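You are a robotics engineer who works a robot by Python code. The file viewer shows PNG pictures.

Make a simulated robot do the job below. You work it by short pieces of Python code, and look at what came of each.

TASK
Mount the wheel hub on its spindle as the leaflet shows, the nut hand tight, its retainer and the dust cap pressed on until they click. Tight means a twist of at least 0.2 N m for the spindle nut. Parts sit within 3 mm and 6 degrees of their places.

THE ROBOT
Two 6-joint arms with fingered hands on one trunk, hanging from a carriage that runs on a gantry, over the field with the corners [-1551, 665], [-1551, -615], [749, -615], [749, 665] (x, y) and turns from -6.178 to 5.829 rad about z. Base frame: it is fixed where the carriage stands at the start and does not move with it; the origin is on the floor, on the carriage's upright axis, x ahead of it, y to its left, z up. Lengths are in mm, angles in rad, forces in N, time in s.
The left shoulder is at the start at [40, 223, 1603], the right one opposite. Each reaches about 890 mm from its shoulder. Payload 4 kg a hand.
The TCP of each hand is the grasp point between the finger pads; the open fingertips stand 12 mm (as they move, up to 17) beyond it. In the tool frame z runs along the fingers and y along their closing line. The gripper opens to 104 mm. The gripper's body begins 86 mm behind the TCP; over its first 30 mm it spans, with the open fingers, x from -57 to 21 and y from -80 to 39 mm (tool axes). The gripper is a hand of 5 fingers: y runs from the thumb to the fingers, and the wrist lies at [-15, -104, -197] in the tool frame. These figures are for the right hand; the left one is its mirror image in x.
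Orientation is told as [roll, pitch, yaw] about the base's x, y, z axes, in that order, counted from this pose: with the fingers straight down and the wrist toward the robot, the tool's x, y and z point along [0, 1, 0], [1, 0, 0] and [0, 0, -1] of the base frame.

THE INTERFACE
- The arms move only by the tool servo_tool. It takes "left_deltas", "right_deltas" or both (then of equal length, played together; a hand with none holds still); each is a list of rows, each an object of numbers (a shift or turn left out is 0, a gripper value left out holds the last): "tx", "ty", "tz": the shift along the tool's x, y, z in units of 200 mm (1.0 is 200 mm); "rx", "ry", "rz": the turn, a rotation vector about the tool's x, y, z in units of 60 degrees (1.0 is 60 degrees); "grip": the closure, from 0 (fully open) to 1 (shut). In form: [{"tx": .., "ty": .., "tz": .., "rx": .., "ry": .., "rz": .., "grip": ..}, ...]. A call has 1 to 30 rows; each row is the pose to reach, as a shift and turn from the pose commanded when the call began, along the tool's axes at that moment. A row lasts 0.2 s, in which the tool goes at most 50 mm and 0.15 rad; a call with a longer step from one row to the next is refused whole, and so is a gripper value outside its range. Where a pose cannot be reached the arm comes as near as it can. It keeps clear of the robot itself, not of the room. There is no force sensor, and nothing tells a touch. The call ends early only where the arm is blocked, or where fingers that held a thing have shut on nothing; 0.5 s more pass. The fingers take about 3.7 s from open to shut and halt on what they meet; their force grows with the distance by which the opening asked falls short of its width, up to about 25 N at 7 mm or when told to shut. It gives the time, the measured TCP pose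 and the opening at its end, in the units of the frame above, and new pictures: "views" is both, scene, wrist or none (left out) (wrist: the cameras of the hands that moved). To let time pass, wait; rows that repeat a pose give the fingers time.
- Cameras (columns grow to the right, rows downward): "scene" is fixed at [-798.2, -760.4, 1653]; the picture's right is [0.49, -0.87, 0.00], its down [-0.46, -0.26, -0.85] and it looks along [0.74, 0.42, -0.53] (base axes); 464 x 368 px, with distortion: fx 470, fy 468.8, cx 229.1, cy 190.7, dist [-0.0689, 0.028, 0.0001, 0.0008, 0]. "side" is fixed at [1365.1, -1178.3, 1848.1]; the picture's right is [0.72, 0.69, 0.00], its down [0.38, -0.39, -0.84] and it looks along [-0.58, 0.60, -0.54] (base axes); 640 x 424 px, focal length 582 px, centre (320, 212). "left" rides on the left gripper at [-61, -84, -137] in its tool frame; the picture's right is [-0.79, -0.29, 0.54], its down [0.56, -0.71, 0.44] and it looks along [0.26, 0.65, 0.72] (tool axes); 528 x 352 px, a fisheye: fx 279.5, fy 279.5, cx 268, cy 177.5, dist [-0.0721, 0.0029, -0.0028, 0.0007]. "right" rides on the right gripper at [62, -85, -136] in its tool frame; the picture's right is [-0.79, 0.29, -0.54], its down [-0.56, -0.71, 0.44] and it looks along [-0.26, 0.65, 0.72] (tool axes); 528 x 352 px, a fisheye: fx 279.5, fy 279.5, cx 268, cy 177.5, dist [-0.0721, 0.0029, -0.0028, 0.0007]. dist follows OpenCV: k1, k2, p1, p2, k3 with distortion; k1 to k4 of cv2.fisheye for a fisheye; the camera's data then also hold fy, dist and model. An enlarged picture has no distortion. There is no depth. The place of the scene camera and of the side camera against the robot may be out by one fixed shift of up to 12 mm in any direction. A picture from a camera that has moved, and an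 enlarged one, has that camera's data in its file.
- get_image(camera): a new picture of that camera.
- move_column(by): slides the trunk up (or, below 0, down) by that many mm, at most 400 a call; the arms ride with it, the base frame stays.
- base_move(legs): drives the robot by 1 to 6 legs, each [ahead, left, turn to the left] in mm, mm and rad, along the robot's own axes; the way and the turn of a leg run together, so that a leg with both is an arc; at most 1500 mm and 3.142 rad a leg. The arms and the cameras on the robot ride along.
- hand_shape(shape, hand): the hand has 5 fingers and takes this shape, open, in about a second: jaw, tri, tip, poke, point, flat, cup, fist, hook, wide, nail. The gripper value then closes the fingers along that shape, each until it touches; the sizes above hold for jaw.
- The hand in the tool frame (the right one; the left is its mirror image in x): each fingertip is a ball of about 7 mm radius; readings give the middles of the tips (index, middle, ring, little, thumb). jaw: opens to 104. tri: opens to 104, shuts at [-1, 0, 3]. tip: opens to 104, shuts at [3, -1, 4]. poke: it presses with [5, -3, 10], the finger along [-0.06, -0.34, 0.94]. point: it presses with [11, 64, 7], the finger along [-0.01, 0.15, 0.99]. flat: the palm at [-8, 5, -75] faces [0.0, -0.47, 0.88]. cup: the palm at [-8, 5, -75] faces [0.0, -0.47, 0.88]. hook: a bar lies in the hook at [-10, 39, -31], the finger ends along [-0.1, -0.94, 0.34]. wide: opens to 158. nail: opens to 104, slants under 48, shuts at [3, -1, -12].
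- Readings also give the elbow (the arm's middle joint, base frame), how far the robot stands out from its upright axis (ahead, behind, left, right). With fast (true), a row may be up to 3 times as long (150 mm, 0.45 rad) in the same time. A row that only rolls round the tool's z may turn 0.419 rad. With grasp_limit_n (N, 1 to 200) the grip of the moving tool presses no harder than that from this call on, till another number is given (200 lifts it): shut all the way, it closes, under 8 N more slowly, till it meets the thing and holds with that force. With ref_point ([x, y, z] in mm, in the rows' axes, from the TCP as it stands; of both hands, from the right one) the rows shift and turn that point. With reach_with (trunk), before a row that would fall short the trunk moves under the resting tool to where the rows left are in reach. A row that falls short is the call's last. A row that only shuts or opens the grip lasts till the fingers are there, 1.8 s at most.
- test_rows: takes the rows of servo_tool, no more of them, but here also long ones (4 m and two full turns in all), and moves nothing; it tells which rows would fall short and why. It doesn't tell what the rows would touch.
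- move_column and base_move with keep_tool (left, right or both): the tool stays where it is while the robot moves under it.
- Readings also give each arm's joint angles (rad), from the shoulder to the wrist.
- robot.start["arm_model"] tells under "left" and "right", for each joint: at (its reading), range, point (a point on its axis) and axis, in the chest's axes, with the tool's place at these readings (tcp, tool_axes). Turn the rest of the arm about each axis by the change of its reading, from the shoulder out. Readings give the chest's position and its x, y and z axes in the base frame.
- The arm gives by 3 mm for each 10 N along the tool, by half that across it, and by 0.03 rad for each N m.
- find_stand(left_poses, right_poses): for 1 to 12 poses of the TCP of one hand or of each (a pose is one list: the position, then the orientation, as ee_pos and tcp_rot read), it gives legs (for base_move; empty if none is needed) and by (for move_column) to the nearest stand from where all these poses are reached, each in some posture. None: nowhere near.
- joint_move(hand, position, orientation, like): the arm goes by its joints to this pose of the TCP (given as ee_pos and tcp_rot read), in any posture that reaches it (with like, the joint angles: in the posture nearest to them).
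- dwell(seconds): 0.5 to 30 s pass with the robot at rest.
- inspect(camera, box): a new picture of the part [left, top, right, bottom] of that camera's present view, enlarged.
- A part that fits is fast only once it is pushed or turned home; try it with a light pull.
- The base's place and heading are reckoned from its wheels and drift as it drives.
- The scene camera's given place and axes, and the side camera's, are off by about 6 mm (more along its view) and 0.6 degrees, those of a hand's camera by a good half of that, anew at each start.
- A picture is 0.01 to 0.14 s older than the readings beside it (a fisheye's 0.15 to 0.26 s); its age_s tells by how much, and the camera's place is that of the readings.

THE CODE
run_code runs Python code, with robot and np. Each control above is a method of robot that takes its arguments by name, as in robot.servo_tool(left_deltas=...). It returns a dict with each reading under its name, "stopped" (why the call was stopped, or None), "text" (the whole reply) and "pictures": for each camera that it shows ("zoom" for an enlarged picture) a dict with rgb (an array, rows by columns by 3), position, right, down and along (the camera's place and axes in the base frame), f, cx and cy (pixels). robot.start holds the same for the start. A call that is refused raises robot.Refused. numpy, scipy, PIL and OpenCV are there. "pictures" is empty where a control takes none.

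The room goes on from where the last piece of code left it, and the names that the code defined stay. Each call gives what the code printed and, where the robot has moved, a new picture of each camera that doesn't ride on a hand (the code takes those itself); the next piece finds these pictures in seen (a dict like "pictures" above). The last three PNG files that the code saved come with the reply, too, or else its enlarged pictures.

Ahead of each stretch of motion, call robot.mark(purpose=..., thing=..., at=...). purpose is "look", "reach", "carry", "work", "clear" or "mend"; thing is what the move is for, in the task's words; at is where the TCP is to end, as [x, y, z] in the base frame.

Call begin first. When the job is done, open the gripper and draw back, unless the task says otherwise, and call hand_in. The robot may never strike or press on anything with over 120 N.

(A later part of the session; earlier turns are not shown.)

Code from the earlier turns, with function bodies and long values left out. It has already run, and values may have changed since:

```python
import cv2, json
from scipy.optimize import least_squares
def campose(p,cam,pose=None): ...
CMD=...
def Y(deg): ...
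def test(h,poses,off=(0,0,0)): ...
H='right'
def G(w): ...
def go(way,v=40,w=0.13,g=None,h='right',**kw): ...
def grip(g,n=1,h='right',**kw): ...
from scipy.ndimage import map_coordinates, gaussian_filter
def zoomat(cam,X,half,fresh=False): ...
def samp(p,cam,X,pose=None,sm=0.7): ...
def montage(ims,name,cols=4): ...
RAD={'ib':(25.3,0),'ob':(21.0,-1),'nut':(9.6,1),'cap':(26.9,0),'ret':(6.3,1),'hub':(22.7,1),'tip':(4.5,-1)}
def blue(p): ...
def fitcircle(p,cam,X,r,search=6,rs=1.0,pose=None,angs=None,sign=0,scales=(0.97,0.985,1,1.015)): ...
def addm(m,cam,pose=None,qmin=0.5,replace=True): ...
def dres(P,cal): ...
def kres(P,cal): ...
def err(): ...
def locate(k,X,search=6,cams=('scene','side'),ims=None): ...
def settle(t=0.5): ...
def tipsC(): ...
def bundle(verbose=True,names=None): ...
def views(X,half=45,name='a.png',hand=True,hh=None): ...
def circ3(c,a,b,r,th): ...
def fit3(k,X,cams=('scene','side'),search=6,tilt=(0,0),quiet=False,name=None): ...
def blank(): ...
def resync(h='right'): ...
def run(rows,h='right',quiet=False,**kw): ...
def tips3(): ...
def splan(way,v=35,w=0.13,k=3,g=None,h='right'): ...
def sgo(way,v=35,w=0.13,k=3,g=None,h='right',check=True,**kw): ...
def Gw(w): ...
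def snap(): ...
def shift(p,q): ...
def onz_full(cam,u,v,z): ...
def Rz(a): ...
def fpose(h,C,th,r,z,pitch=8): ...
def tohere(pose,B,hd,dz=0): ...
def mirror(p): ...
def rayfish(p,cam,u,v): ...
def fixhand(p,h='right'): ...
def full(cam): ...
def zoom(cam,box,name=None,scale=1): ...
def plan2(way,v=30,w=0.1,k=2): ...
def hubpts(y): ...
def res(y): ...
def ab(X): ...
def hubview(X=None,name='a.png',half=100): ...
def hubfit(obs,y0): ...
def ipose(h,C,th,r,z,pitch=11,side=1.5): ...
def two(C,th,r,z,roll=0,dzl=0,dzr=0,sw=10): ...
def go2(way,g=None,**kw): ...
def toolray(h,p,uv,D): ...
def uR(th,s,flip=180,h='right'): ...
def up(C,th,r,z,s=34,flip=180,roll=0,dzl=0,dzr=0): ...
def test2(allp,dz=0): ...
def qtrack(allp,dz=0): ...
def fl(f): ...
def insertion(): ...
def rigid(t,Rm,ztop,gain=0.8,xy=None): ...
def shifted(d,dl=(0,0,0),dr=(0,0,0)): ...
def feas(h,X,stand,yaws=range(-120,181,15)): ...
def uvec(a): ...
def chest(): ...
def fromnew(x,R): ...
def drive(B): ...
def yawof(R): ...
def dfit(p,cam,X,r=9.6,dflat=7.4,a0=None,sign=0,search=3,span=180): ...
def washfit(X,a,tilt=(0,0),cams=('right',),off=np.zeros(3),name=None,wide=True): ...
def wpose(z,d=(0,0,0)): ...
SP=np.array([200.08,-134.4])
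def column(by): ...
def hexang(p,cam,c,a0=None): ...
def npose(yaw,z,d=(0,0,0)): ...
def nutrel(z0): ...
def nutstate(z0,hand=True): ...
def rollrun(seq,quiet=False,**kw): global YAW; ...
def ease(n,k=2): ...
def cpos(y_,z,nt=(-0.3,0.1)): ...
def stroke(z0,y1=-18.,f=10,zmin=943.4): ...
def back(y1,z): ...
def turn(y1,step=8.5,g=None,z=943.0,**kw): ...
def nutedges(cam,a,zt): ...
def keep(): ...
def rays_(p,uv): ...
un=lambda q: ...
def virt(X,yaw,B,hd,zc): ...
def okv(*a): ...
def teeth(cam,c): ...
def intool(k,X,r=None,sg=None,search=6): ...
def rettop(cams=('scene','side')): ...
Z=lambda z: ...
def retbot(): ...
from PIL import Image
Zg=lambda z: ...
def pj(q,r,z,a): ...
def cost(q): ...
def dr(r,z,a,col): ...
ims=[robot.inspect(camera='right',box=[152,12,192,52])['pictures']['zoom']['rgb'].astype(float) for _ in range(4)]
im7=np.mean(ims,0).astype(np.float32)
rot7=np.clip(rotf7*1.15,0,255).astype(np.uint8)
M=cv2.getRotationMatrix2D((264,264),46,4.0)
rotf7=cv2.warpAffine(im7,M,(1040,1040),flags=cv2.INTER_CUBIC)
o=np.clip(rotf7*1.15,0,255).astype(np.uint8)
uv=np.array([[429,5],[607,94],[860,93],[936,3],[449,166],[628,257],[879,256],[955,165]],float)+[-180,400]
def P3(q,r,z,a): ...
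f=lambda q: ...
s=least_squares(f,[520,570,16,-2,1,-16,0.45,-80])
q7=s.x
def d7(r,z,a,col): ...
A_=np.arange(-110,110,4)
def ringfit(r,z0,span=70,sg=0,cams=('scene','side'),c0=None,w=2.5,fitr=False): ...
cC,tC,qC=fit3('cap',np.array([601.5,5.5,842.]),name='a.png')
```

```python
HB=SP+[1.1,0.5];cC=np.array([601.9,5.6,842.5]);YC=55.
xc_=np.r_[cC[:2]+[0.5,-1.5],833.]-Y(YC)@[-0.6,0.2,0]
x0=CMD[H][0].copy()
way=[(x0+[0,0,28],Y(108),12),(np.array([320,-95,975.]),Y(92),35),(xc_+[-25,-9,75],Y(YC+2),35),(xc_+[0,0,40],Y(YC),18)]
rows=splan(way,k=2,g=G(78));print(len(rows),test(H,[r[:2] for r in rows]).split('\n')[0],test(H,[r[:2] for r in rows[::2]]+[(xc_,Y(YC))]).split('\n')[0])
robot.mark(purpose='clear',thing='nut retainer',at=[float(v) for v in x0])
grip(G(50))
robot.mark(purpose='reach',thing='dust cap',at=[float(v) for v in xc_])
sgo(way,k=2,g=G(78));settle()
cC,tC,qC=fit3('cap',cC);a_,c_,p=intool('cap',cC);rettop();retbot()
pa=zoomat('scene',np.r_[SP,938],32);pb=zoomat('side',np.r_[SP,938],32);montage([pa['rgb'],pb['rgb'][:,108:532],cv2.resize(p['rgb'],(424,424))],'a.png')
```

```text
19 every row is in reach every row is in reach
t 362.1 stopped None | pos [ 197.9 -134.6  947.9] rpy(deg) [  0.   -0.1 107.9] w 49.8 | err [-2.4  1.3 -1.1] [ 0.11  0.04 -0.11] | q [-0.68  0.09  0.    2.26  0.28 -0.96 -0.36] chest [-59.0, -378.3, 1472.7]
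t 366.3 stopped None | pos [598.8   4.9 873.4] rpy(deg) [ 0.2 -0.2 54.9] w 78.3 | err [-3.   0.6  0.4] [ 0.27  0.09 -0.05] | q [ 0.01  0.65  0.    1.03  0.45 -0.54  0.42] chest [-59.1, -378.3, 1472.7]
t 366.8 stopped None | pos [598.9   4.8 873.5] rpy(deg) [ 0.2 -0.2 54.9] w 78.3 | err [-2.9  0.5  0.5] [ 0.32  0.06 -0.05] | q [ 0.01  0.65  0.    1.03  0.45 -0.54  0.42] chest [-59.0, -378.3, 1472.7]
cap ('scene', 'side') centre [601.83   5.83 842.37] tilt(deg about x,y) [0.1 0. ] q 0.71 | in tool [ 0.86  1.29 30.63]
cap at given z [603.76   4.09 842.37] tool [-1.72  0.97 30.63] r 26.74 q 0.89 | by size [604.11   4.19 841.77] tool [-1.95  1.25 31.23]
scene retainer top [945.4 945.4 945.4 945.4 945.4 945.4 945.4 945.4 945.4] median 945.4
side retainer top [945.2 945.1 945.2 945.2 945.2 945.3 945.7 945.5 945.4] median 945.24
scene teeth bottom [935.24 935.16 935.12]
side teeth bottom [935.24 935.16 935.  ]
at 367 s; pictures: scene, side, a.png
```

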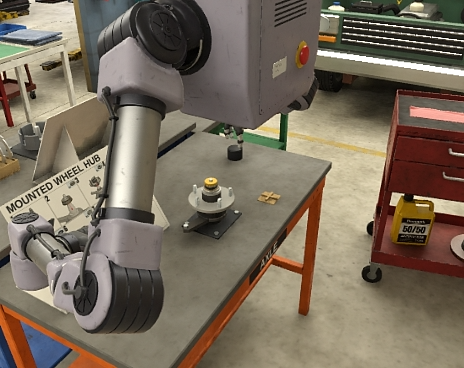

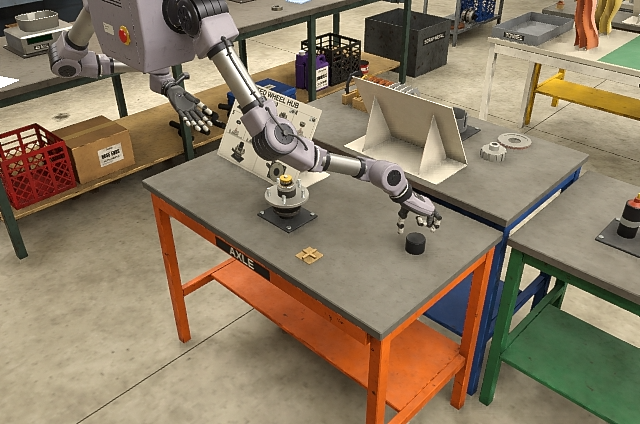

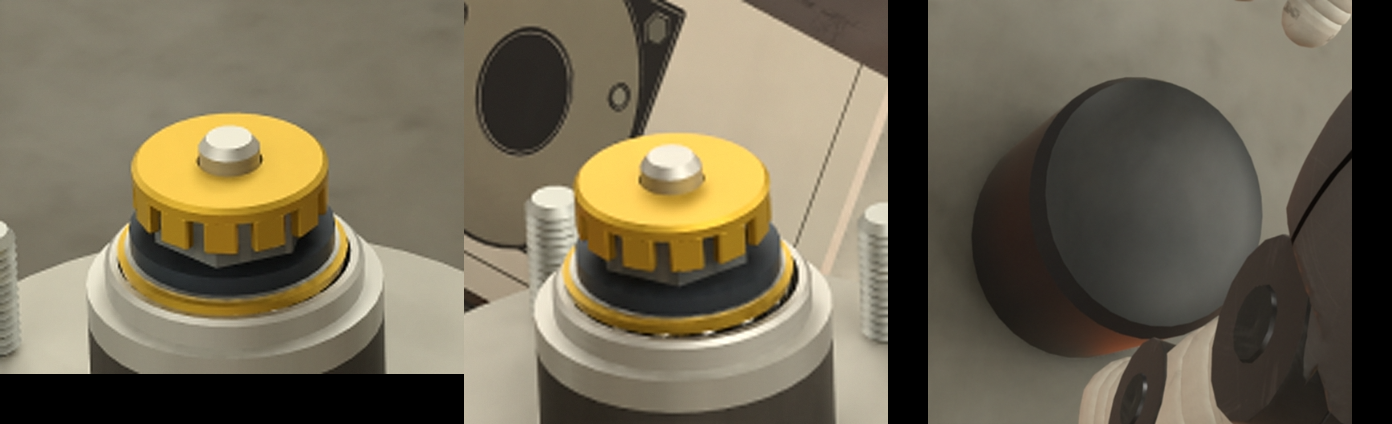

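```python
xc_=np.r_[(CMD[H][0]+Y(YC)@[-1.2,0.8,0])[:2],833.]
sgo([(xc_+[0,0,8],Y(YC),14),(xc_,Y(YC),6)],k=2)
grip(G(49),2,grasp_limit_n=7);print(tips3())
robot.mark(purpose='carry',thing='dust cap',at=[float(HB[0]),float(HB[1]),950.])
go([(xc_+[0,0,24],Y(YC))],v=8,grasp_limit_n=12);settle()
c,t,q=fit3('cap',cC+[0,0,24]);a_,c_,p=intool('cap',c)
views(c-[0,0,15],55)
```

```text
t 368.2 stopped None | pos [601.4   4.2 834.9] rpy(deg) [ 0.2 -0.2 54.9] w 78.3 | err [-1.8 -0.   1.9] [ 0.32  0.06 -0.05] | q [ 0.14  0.58  0.    0.78  0.52 -0.42  0.24] chest [-59.1, -378.2, 1472.7]
t 369.8 stopped None | pos [601.5   3.8 834.8] rpy(deg) [ 0.2 -0.2 54.9] w 52.2 | err [-1.7 -0.4  1.8] [ 0.27  0.09 -0.05] | q [ 0.14  0.58  0.    0.78  0.52 -0.42  0.24] chest [-59.1, -378.4, 1472.7]
[[8.5, 33.5, 4.1], [-10.4, 32.6, 4.3], [0.4, -33.2, 2.8]]
t 371.1 stopped None | pos [600.    4.6 857.6] rpy(deg) [ 0.1 -0.2 54.9] w 50.4 | err [-3.2  0.4  0.6] [ 0.21 -0.   -0.05] | q [ 0.06  0.62  0.    0.94  0.47 -0.5   0.36] chest [-59.1, -378.3, 1472.7]
t 371.6 stopped None | pos [600.1   4.8 857.6] rpy(deg) [ 0.2 -0.2 54.9] w 51.1 | err [-3.1  0.6  0.6] [ 0.32  0.06 -0.05] | q [ 0.06  0.62  0.    0.94  0.47 -0.5   0.36] chest [-59.1, -378.3, 1472.7]
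cap ('scene', 'side') centre [601.45   5.24 866.03] tilt(deg about x,y) [0.6 1.2] q 0.51 | in tool [ 2.03 -0.21 -9.03]
cap at given z [602.82   4.25 866.03] tool [ 0.34 -0.23 -9.03] r 26.04 q 0.62 | by size [605.74   5.12 862.03] tool [-1.55  2.16 -5.03]
at 372 s; pictures: scene, side, a.png
```

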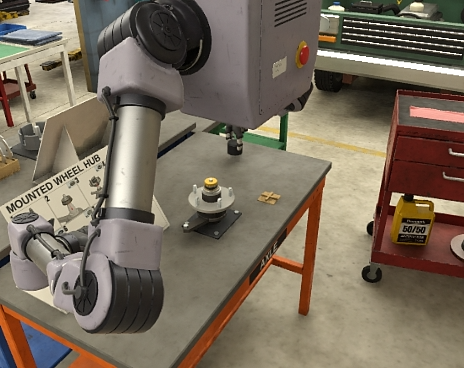

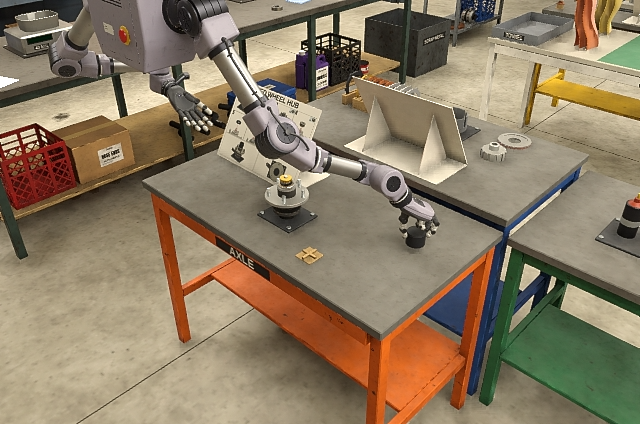

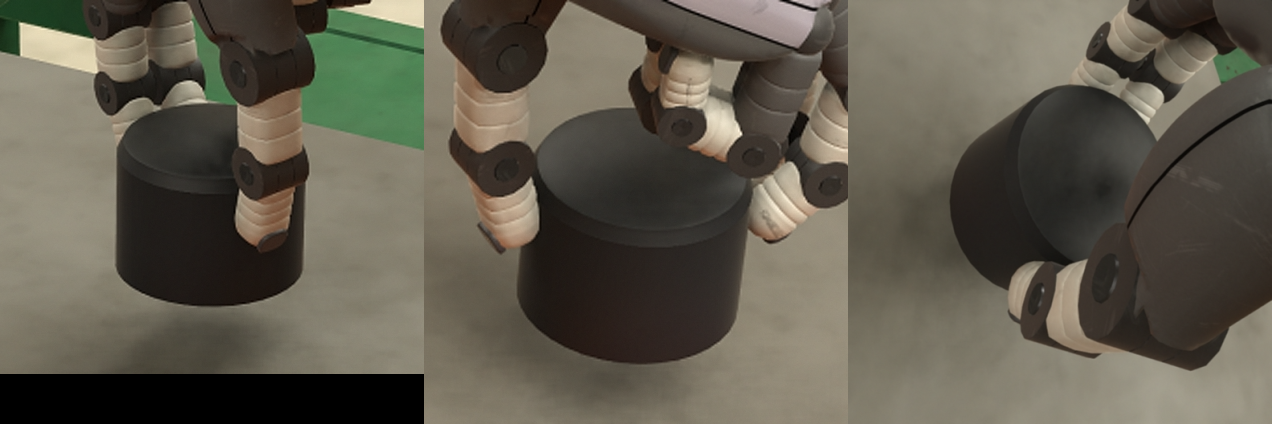

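```python
YK=110.;ct_=np.array([-0.3,0.3,0])
xk=np.r_[HB+[1.8,-1.2],968.]-Y(YK)@ct_
x0=CMD[H][0].copy()
sgo([(x0+[-30,-10,50],Y(YC+3),25),(np.r_[xk[:2]+[75,26],1003],Y(103),32),(np.r_[xk[:2],1003],Y(YK),22),(xk,Y(YK),7)],k=2);settle()
def capstate(zb):
    y=ringfit(28.96,zb,sg=0,c0=HB,span=80,w=3);c,t,q=fit3('cap',np.r_[y[:2],y[2]+42],search=2,name='b.png');print('bottom vs hub',(y[:2]-HB).round(2),'top vs hub',(c[:2]-HB).round(2));return y,c
yk,ck=capstate(934.)
views(np.r_[SP,945],50)
```

```text
t 376.9 stopped None | pos [ 201.3 -135.2  966.6] rpy(deg) [ -0.1  -0.1 109.7] w 50.7 | err [-1.5  0.3 -1.4] [ 0.09 -0.09 -0.28] | q [-0.69  0.13  0.    2.32  0.3  -1.01 -0.35] chest [-59.1, -378.3, 1472.7]
t 377.4 stopped None | pos [ 201.3 -135.1  966.6] rpy(deg) [ -0.1  -0.1 109.7] w 50.7 | err [-1.5  0.4 -1.4] [ 0.15 -0.07 -0.28] | q [-0.69  0.13  0.    2.32  0.3  -1.01 -0.35] chest [-59.1, -378.3, 1472.7]
ring r 28.96 z 932.0 off [1.04 0.6 ] q 0.21 162
cap ('scene', 'side') centre [ 201.67 -134.22  974.77] tilt(deg about x,y) [-0.3 -0.6] q 0.51 | in tool [ 0.63  1.57 -6.77]
bottom vs hub [-0.06  0.1 ] top vs hub [ 0.49 -0.32]
at 377 s; pictures: scene, side, b.png, a.png
```

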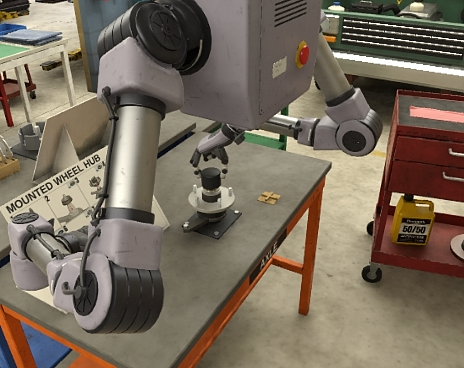

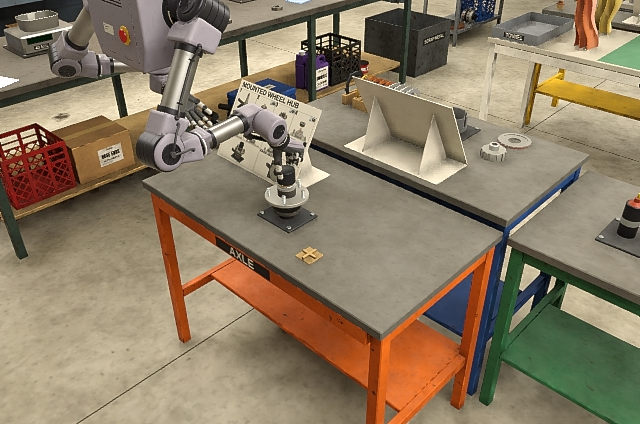

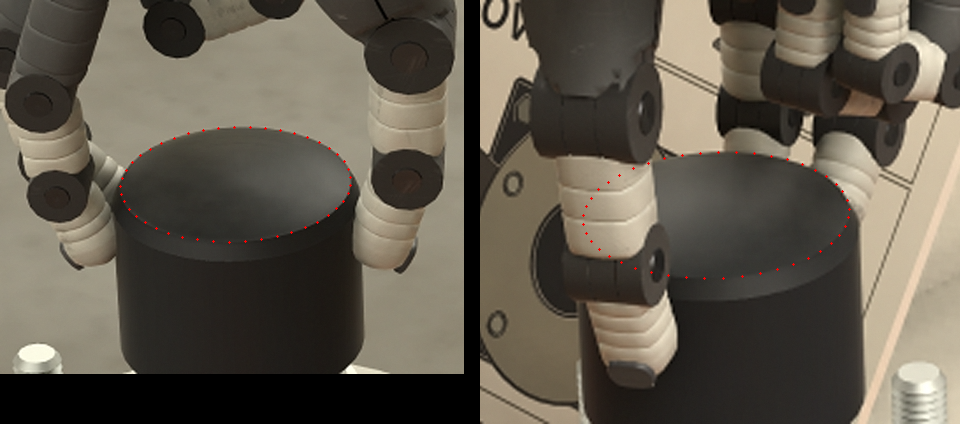

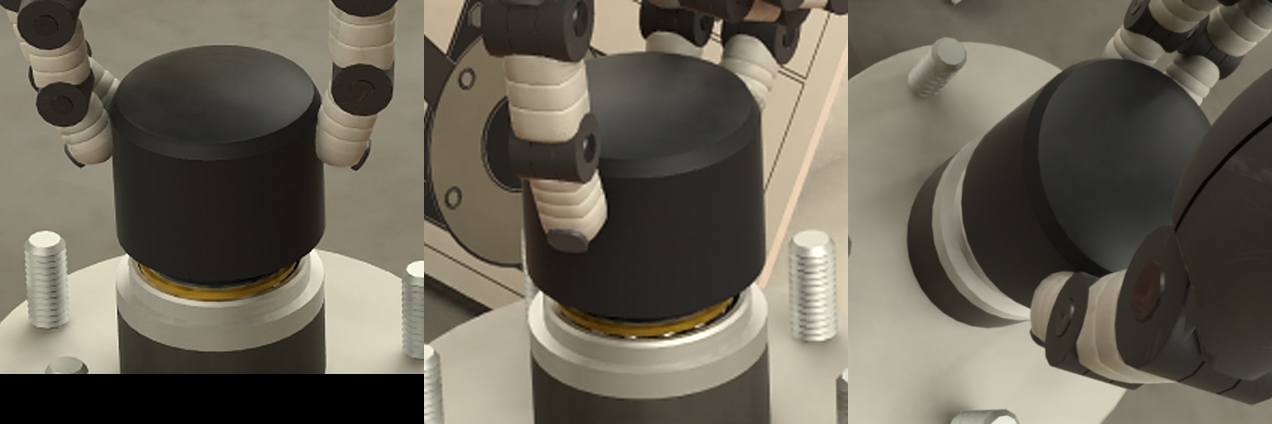

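```python
xk=CMD[H][0]+[-0.5,0.2,0];RK=Y(YK);Zk=lambda z:np.r_[xk[:2],z]
run([(Zk(z),RK,None) for z in (965,961.5,958.5,956.5,954.5,952.5,951)]);settle()
yk=ringfit(28.96,918.,sg=-1,c0=HB,span=80,w=3.5);ringfit(28.87,910.1,sg=1,c0=HB,span=80)
fit3('cap',np.r_[yk[:2],yk[2]+42],search=2)
views(np.r_[SP,935],45)
```

```text
t 378.8 stopped None | pos [ 200.1 -134.6  951.4] rpy(deg) [ -0.2  -0.2 109.7] w 51.1 | err [-2.2  0.7  0.4] [ 0.29 -0.14 -0.28] | q [-0.68  0.12  0.    2.27  0.31 -0.97 -0.37] chest [-59.0, -378.3, 1472.8]
t 379.3 stopped None | pos [ 200.2 -134.7  951.4] rpy(deg) [ -0.2  -0.2 109.7] w 51.1 | err [-2.1  0.6  0.4] [ 0.29 -0.14 -0.28] | q [-0.68  0.12  0.    2.27  0.31 -0.97 -0.37] chest [-59.0, -378.3, 1472.7]
ring r 28.96 z 917.28 off [1.23 0.49] q 0.81 162
ring r 28.87 z 910.05 off [1.13 0.57] q 0.96 162
cap ('scene', 'side') centre [ 201.4  -133.67  960.43] tilt(deg about x,y) [-0.1 -0.3] q 0.52 | in tool [ 0.3   1.83 -9.43]
at 379 s; pictures: scene, side, a.png
```

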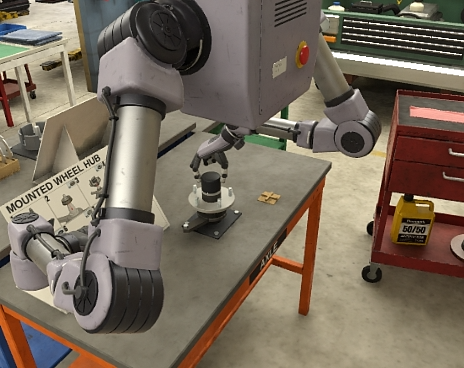

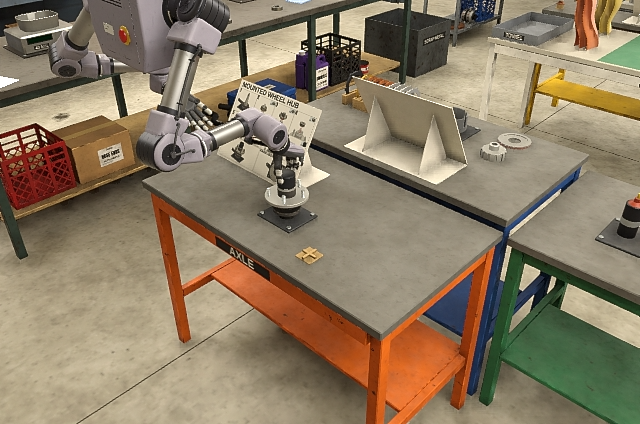

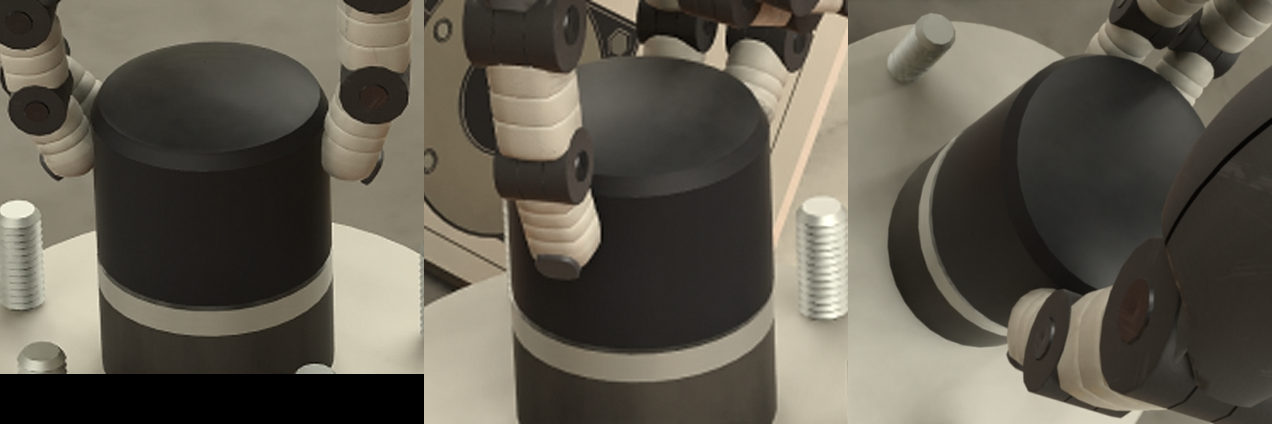

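```python
xp=np.r_[xk[:2],0]+RK@[1.0,-2.5,0];Z=lambda z:np.r_[xp[:2],z]
robot.mark(purpose='work',thing='dust cap',at=[float(xp[0]),float(xp[1]),970.])
x0=CMD[H][0].copy()
run([(x0,RK,G(62)),(Zk(959),RK,None),(Zk(970),RK,None),(Z(977),RK,None),(Z(977),RK,G(20))]+[(Z(z),RK,None) for z in np.linspace(975,962,8)],grasp_limit_n=200);print(tips3())
yk=ringfit(28.96,918.,sg=-1,c0=HB,span=80,w=3.5);ringfit(28.87,910.1,sg=1,c0=HB,span=80)
fit3('cap',np.r_[yk[:2],yk[2]+42],search=2)
views(np.r_[SP,940],45)
```

```text
t 384.6 stopped None | pos [ 199.4 -136.8  972.7] rpy(deg) [ -0.2  -0.6 109.8] w 20.1 | err [-2.8  1.2 10.7] [ 0.62 -0.02 -0.17] | q [-0.7   0.13  0.    2.34  0.31 -1.01 -0.35] chest [-59.4, -380.2, 1471.6]
[[6.7, 13.9, 3.3], [-10.0, 16.3, 2.8], [-0.1, -19.5, 3.0]]
ring r 28.96 z 917.29 off [1.24 0.57] q 0.93 162
ring r 28.87 z 910.06 off [1.14 0.66] q 0.96 162
cap ('scene', 'side') centre [ 201.14 -133.8   959.29] tilt(deg about x,y) [-0.  -0.2] q 0.47 | in tool [-0.41  4.29  2.71]
at 385 s; pictures: scene, side, a.png
```

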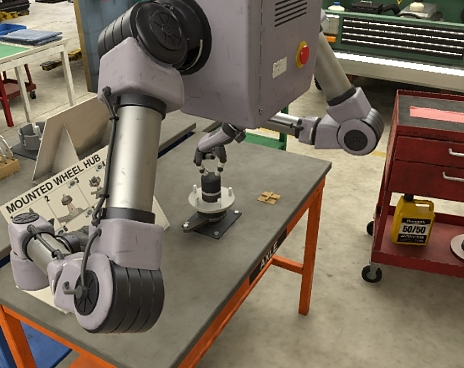

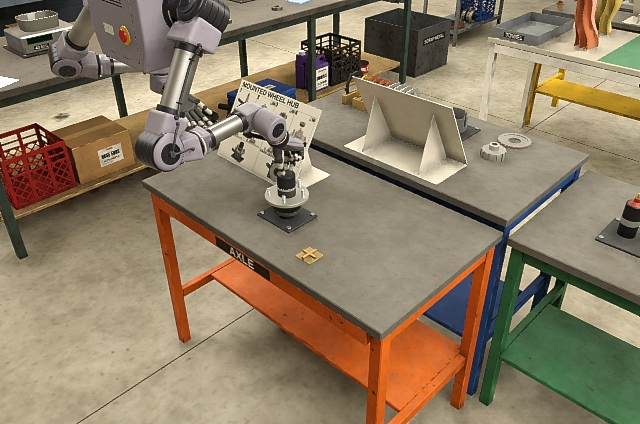

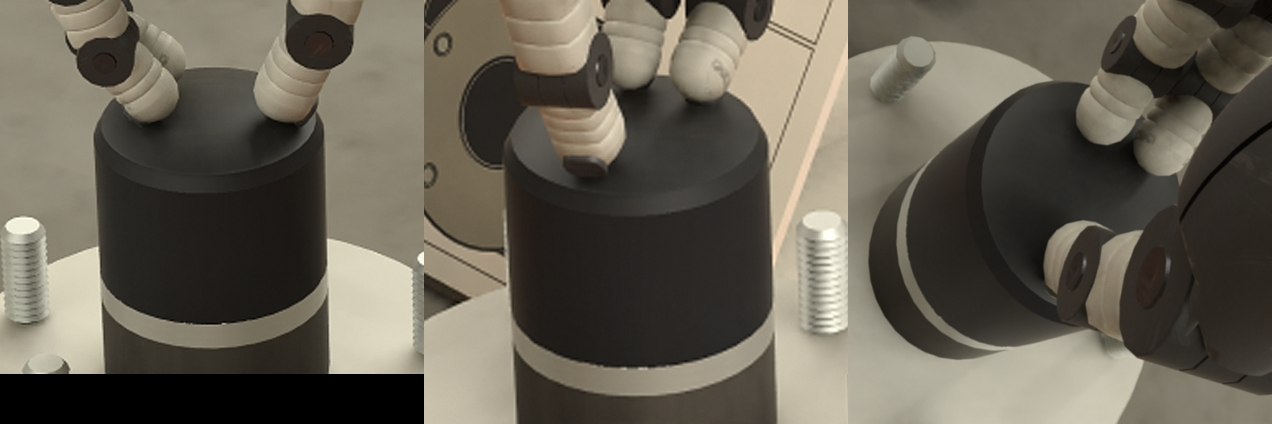

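```python
robot.mark(purpose='work',thing='dust cap',at=[float(v) for v in Zk(954)])
run([(Z(969),RK,None),(Z(976),RK,None),(Z(976),RK,G(66)),(Zk(968),RK,None),(Zk(957),RK,None),(Zk(950),RK,None),(Zk(950),RK,G(49)),(Zk(950),RK,G(49))]+[(Zk(z),RK,None) for z in (951.3,952.7,954)],grasp_limit_n=9)
print(tips3())
yk=ringfit(28.96,918.,sg=-1,c0=HB,span=80,w=3.5);ringfit(28.87,910.1,sg=1,c0=HB,span=80)
fit3('cap',np.r_[yk[:2],yk[2]+42],search=2)
views(np.r_[SP,940],45)
```

```text
t 389.0 stopped None | pos [ 200.4 -135.5  951.4] rpy(deg) [ -0.2   0.1 109.9] w 50.7 | err [-1.9 -0.2 -2.6] [ 0.02 -0.23 -0.11] | q [-0.68  0.12  0.    2.27  0.31 -0.97 -0.37] chest [-60.0, -377.6, 1472.3]
[[8.7, 33.0, 4.3], [-9.9, 33.0, 4.5], [-0.1, -34.2, 3.0]]
ring r 28.96 z 917.3 off [1.23 0.54] q 0.92 162
ring r 28.87 z 910.06 off [1.13 0.64] q 0.96 162
cap ('scene', 'side') centre [ 201.24 -133.89  959.34] tilt(deg about x,y) [ 0.1 -0. ] q 0.48 | in tool [ 0.52  1.67 -5.34]
at 389 s; pictures: scene, side, a.png
```

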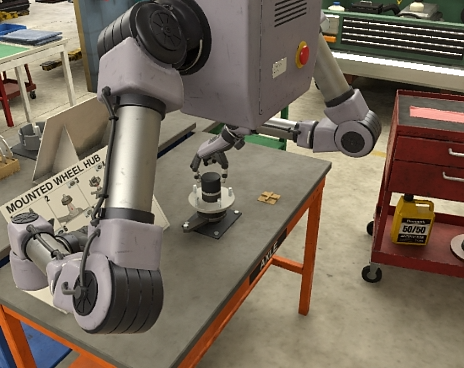

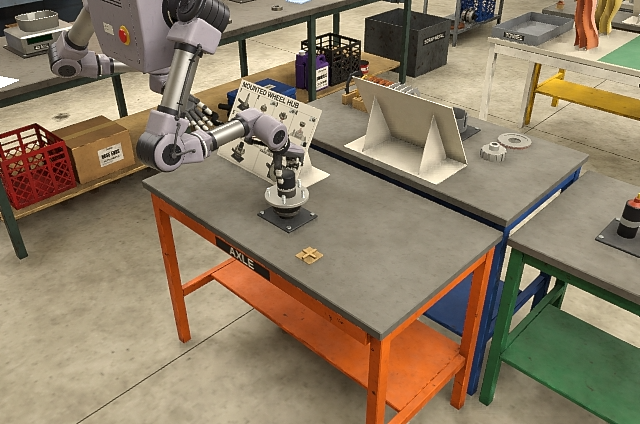

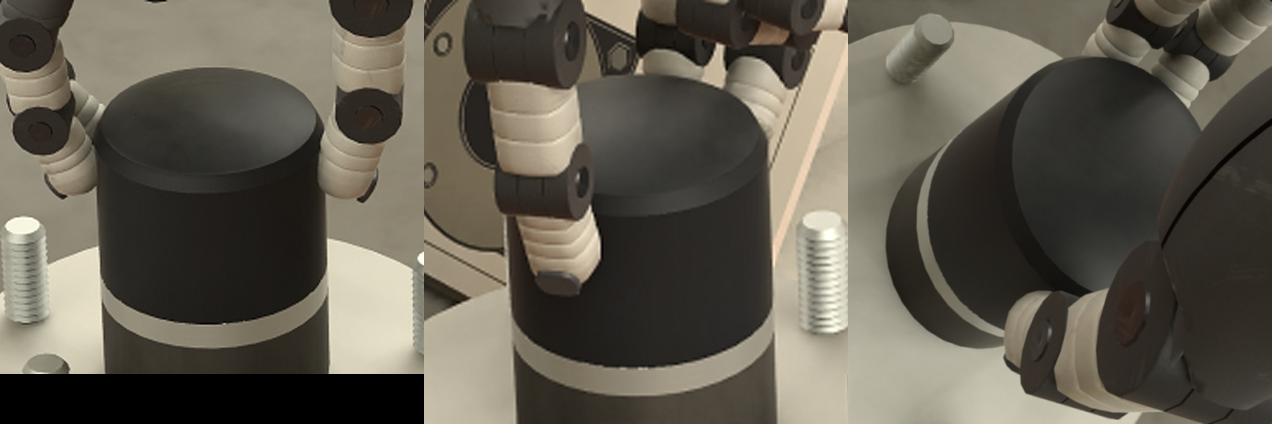

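```python
xe=np.array([310,-170,1070.])
robot.mark(purpose='clear',thing='dust cap',at=[float(v) for v in xe])
way=[(Zk(995),RK,14),(xe,RK,28)]
print(test(H,[r[:2] for r in splan(way,k=2)]).split('\n')[0])
grip(G(74))
sgo(way,k=2,g=0.0)
ringfit(28.96,918.,sg=-1,c0=HB,span=80,w=3.5);ringfit(28.87,910.1,sg=1,c0=HB,span=80);ringfit(28.87,886.2,sg=-1,c0=HB,span=80)
fit3('cap',np.r_[HB,959.3],search=2)
RAD['stud']=(4.4,-1)
for k in range(5):
    a=np.radians(21+72*k);X=np.r_[HB+57*np.array([np.cos(a),np.sin(a)]),914.]
    try:
        c,t,q=fit3('stud',X,quiet=True);d=c[:2]-HB;print('stud',k,c.round(1),'r',np.linalg.norm(d).round(1),'ang mod 72',(np.degrees(np.arctan2(d[1],d[0]))%72).round(1),'q',round(q,2))
    except Exception as e: print(k,e)
pa=zoomat('scene',np.r_[SP,880],120);pb=zoomat('side',np.r_[SP,880],120);montage([pa['rgb'],pb['rgb']],'a.png')
```

```text
right hand would fall short: row 8, 9, 10 (row 8: joint 1 at its end (1 is at the shoulder); short by 26.0 mm and 0.0 rad; the last pose is in reach with the trunk moved by 100.0 mm; with reach_with the robot looks for a place from which the rows are in reach)
t 390.5 stopped None | pos [ 201.1 -135.1  952.7] rpy(deg) [ -0.2   0.  109.9] w 75.1 | err [-1.2  0.2 -1.3] [ 0.08 -0.22 -0.11] | q [-0.68  0.12  0.    2.27  0.31 -0.97 -0.37] chest [-59.7, -377.5, 1472.3]
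Traceback (most recent call last):
  File "code158", line 6, in <module>
    sgo(way,k=2,g=0.0)
    ~~~^^^^^^^^^^^^^^^
  File "code41", line 19, in sgo
    assert 'every row' in t_,t_
           ^^^^^^^^^^^^^^^^^
AssertionError: right hand would fall short: row 8, 9, 10 (row 8: joint 1 at its end (1 is at the shoulder); short by 26.0 mm and 0.0 rad; the last pose is in reach with the trunk moved by 100.0 mm; with reach_with the robot looks for a place from which the rows are in reach)
at 391 s; pictures: scene, side
```

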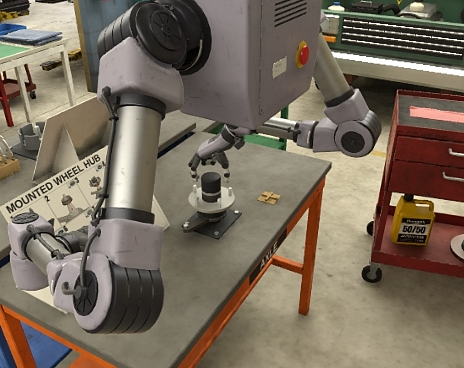

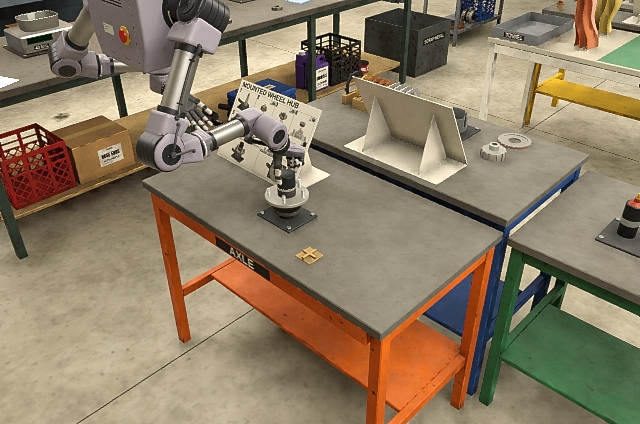

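```python
robot.mark(purpose='clear',thing='dust cap',at=[float(v) for v in Zk(1120)])
sgo([(Zk(995),RK,14)],k=1,g=0.0)
column(125)
ringfit(28.96,918.,sg=-1,c0=HB,span=80,w=3.5);ringfit(28.87,910.1,sg=1,c0=HB,span=80);ringfit(28.87,886.2,sg=-1,c0=HB,span=80)
fit3('cap',np.r_[HB,959.3],search=2)
RAD['stud']=(4.4,-1)
for k in range(5):
    a=np.radians(21+72*k);X=np.r_[HB+57*np.array([np.cos(a),np.sin(a)]),912.]
    try:
        c,t,q=fit3('stud',X,quiet=True);d=c[:2]-HB;print('stud',k,c.round(1),'r',np.linalg.norm(d).round(1),'ang mod 72',(np.degrees(np.arctan2(d[1],d[0]))%72).round(1),'q',round(q,2))
    except Exception as e: print(k,e)
pa=zoomat('scene',np.r_[SP,880],120);pb=zoomat('side',np.r_[SP,880],120);montage([pa['rgb'],pb['rgb']],'a.png')
```

```text
t 391.6 stopped None | pos [ 200.9 -134.8  994.6] rpy(deg) [ -0.3  -0.1 109.8] w 103.0 | err [-1.4  0.5 -0.4] [ 0.15 -0.25 -0.22] | q [-0.7   0.14  0.    2.4   0.29 -1.08 -0.31] chest [-59.7, -377.5, 1472.3]
t 393.7 stopped None | pos [ 200.2 -134.1 1118.9] rpy(deg) [ -0.2  -0.2 109.9] w 103.0 | err [-2.1  1.2 -1.1] [ 0.24 -0.16 -0.11] | q [-0.7   0.15  0.    2.4   0.3  -1.08 -0.31] chest [-60.1, -378.7, 1597.8]
ring r 28.96 z 917.3 off [1.23 0.55] q 0.9 162
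ring r 28.87 z 910.06 off [1.12 0.63] q 0.94 162
ring r 28.87 z 886.15 off [1.15 0.58] q 0.78 162
cap ('scene', 'side') centre [ 201.16 -133.92  959.37] tilt(deg about x,y) [ 0.  -0.1] q 0.75 | in tool [  0.6    1.67 160.63]
stud 0 [ 258.1 -117.7  915.9] r 59.2 ang mod 72 15.9 q 0.47
stud 1 [199.6 -76.9 913.1] r 57.0 ang mod 72 19.6 q 0.86
stud 2 [ 139.1 -123.3  915.5] r 62.9 ang mod 72 26.3 q 0.32
stud 3 [ 169.3 -180.9  913.3] r 56.8 ang mod 72 19.8 q 0.84
stud 4 [ 236.1 -178.9  913.4] r 57.0 ang mod 72 19.8 q 0.76
at 394 s; pictures: scene, side, a.png
```

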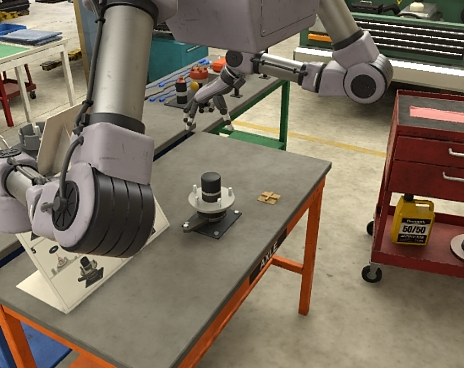

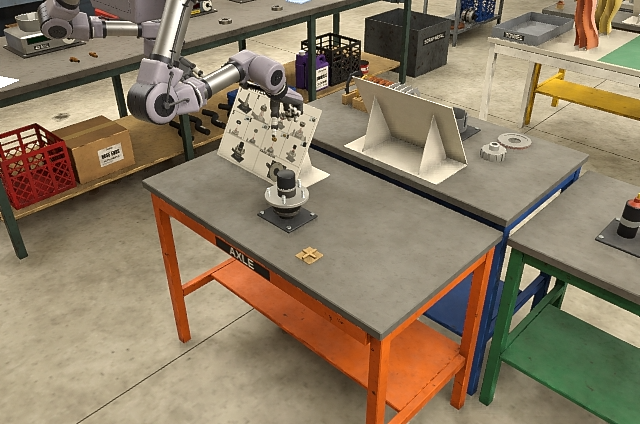

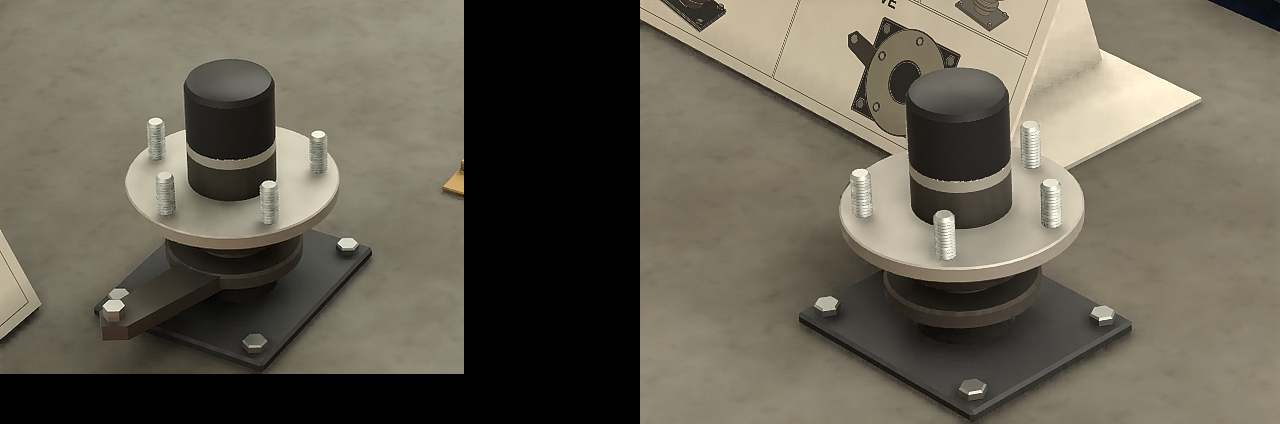

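Request:
hand_in()

```text
Handed in.
```

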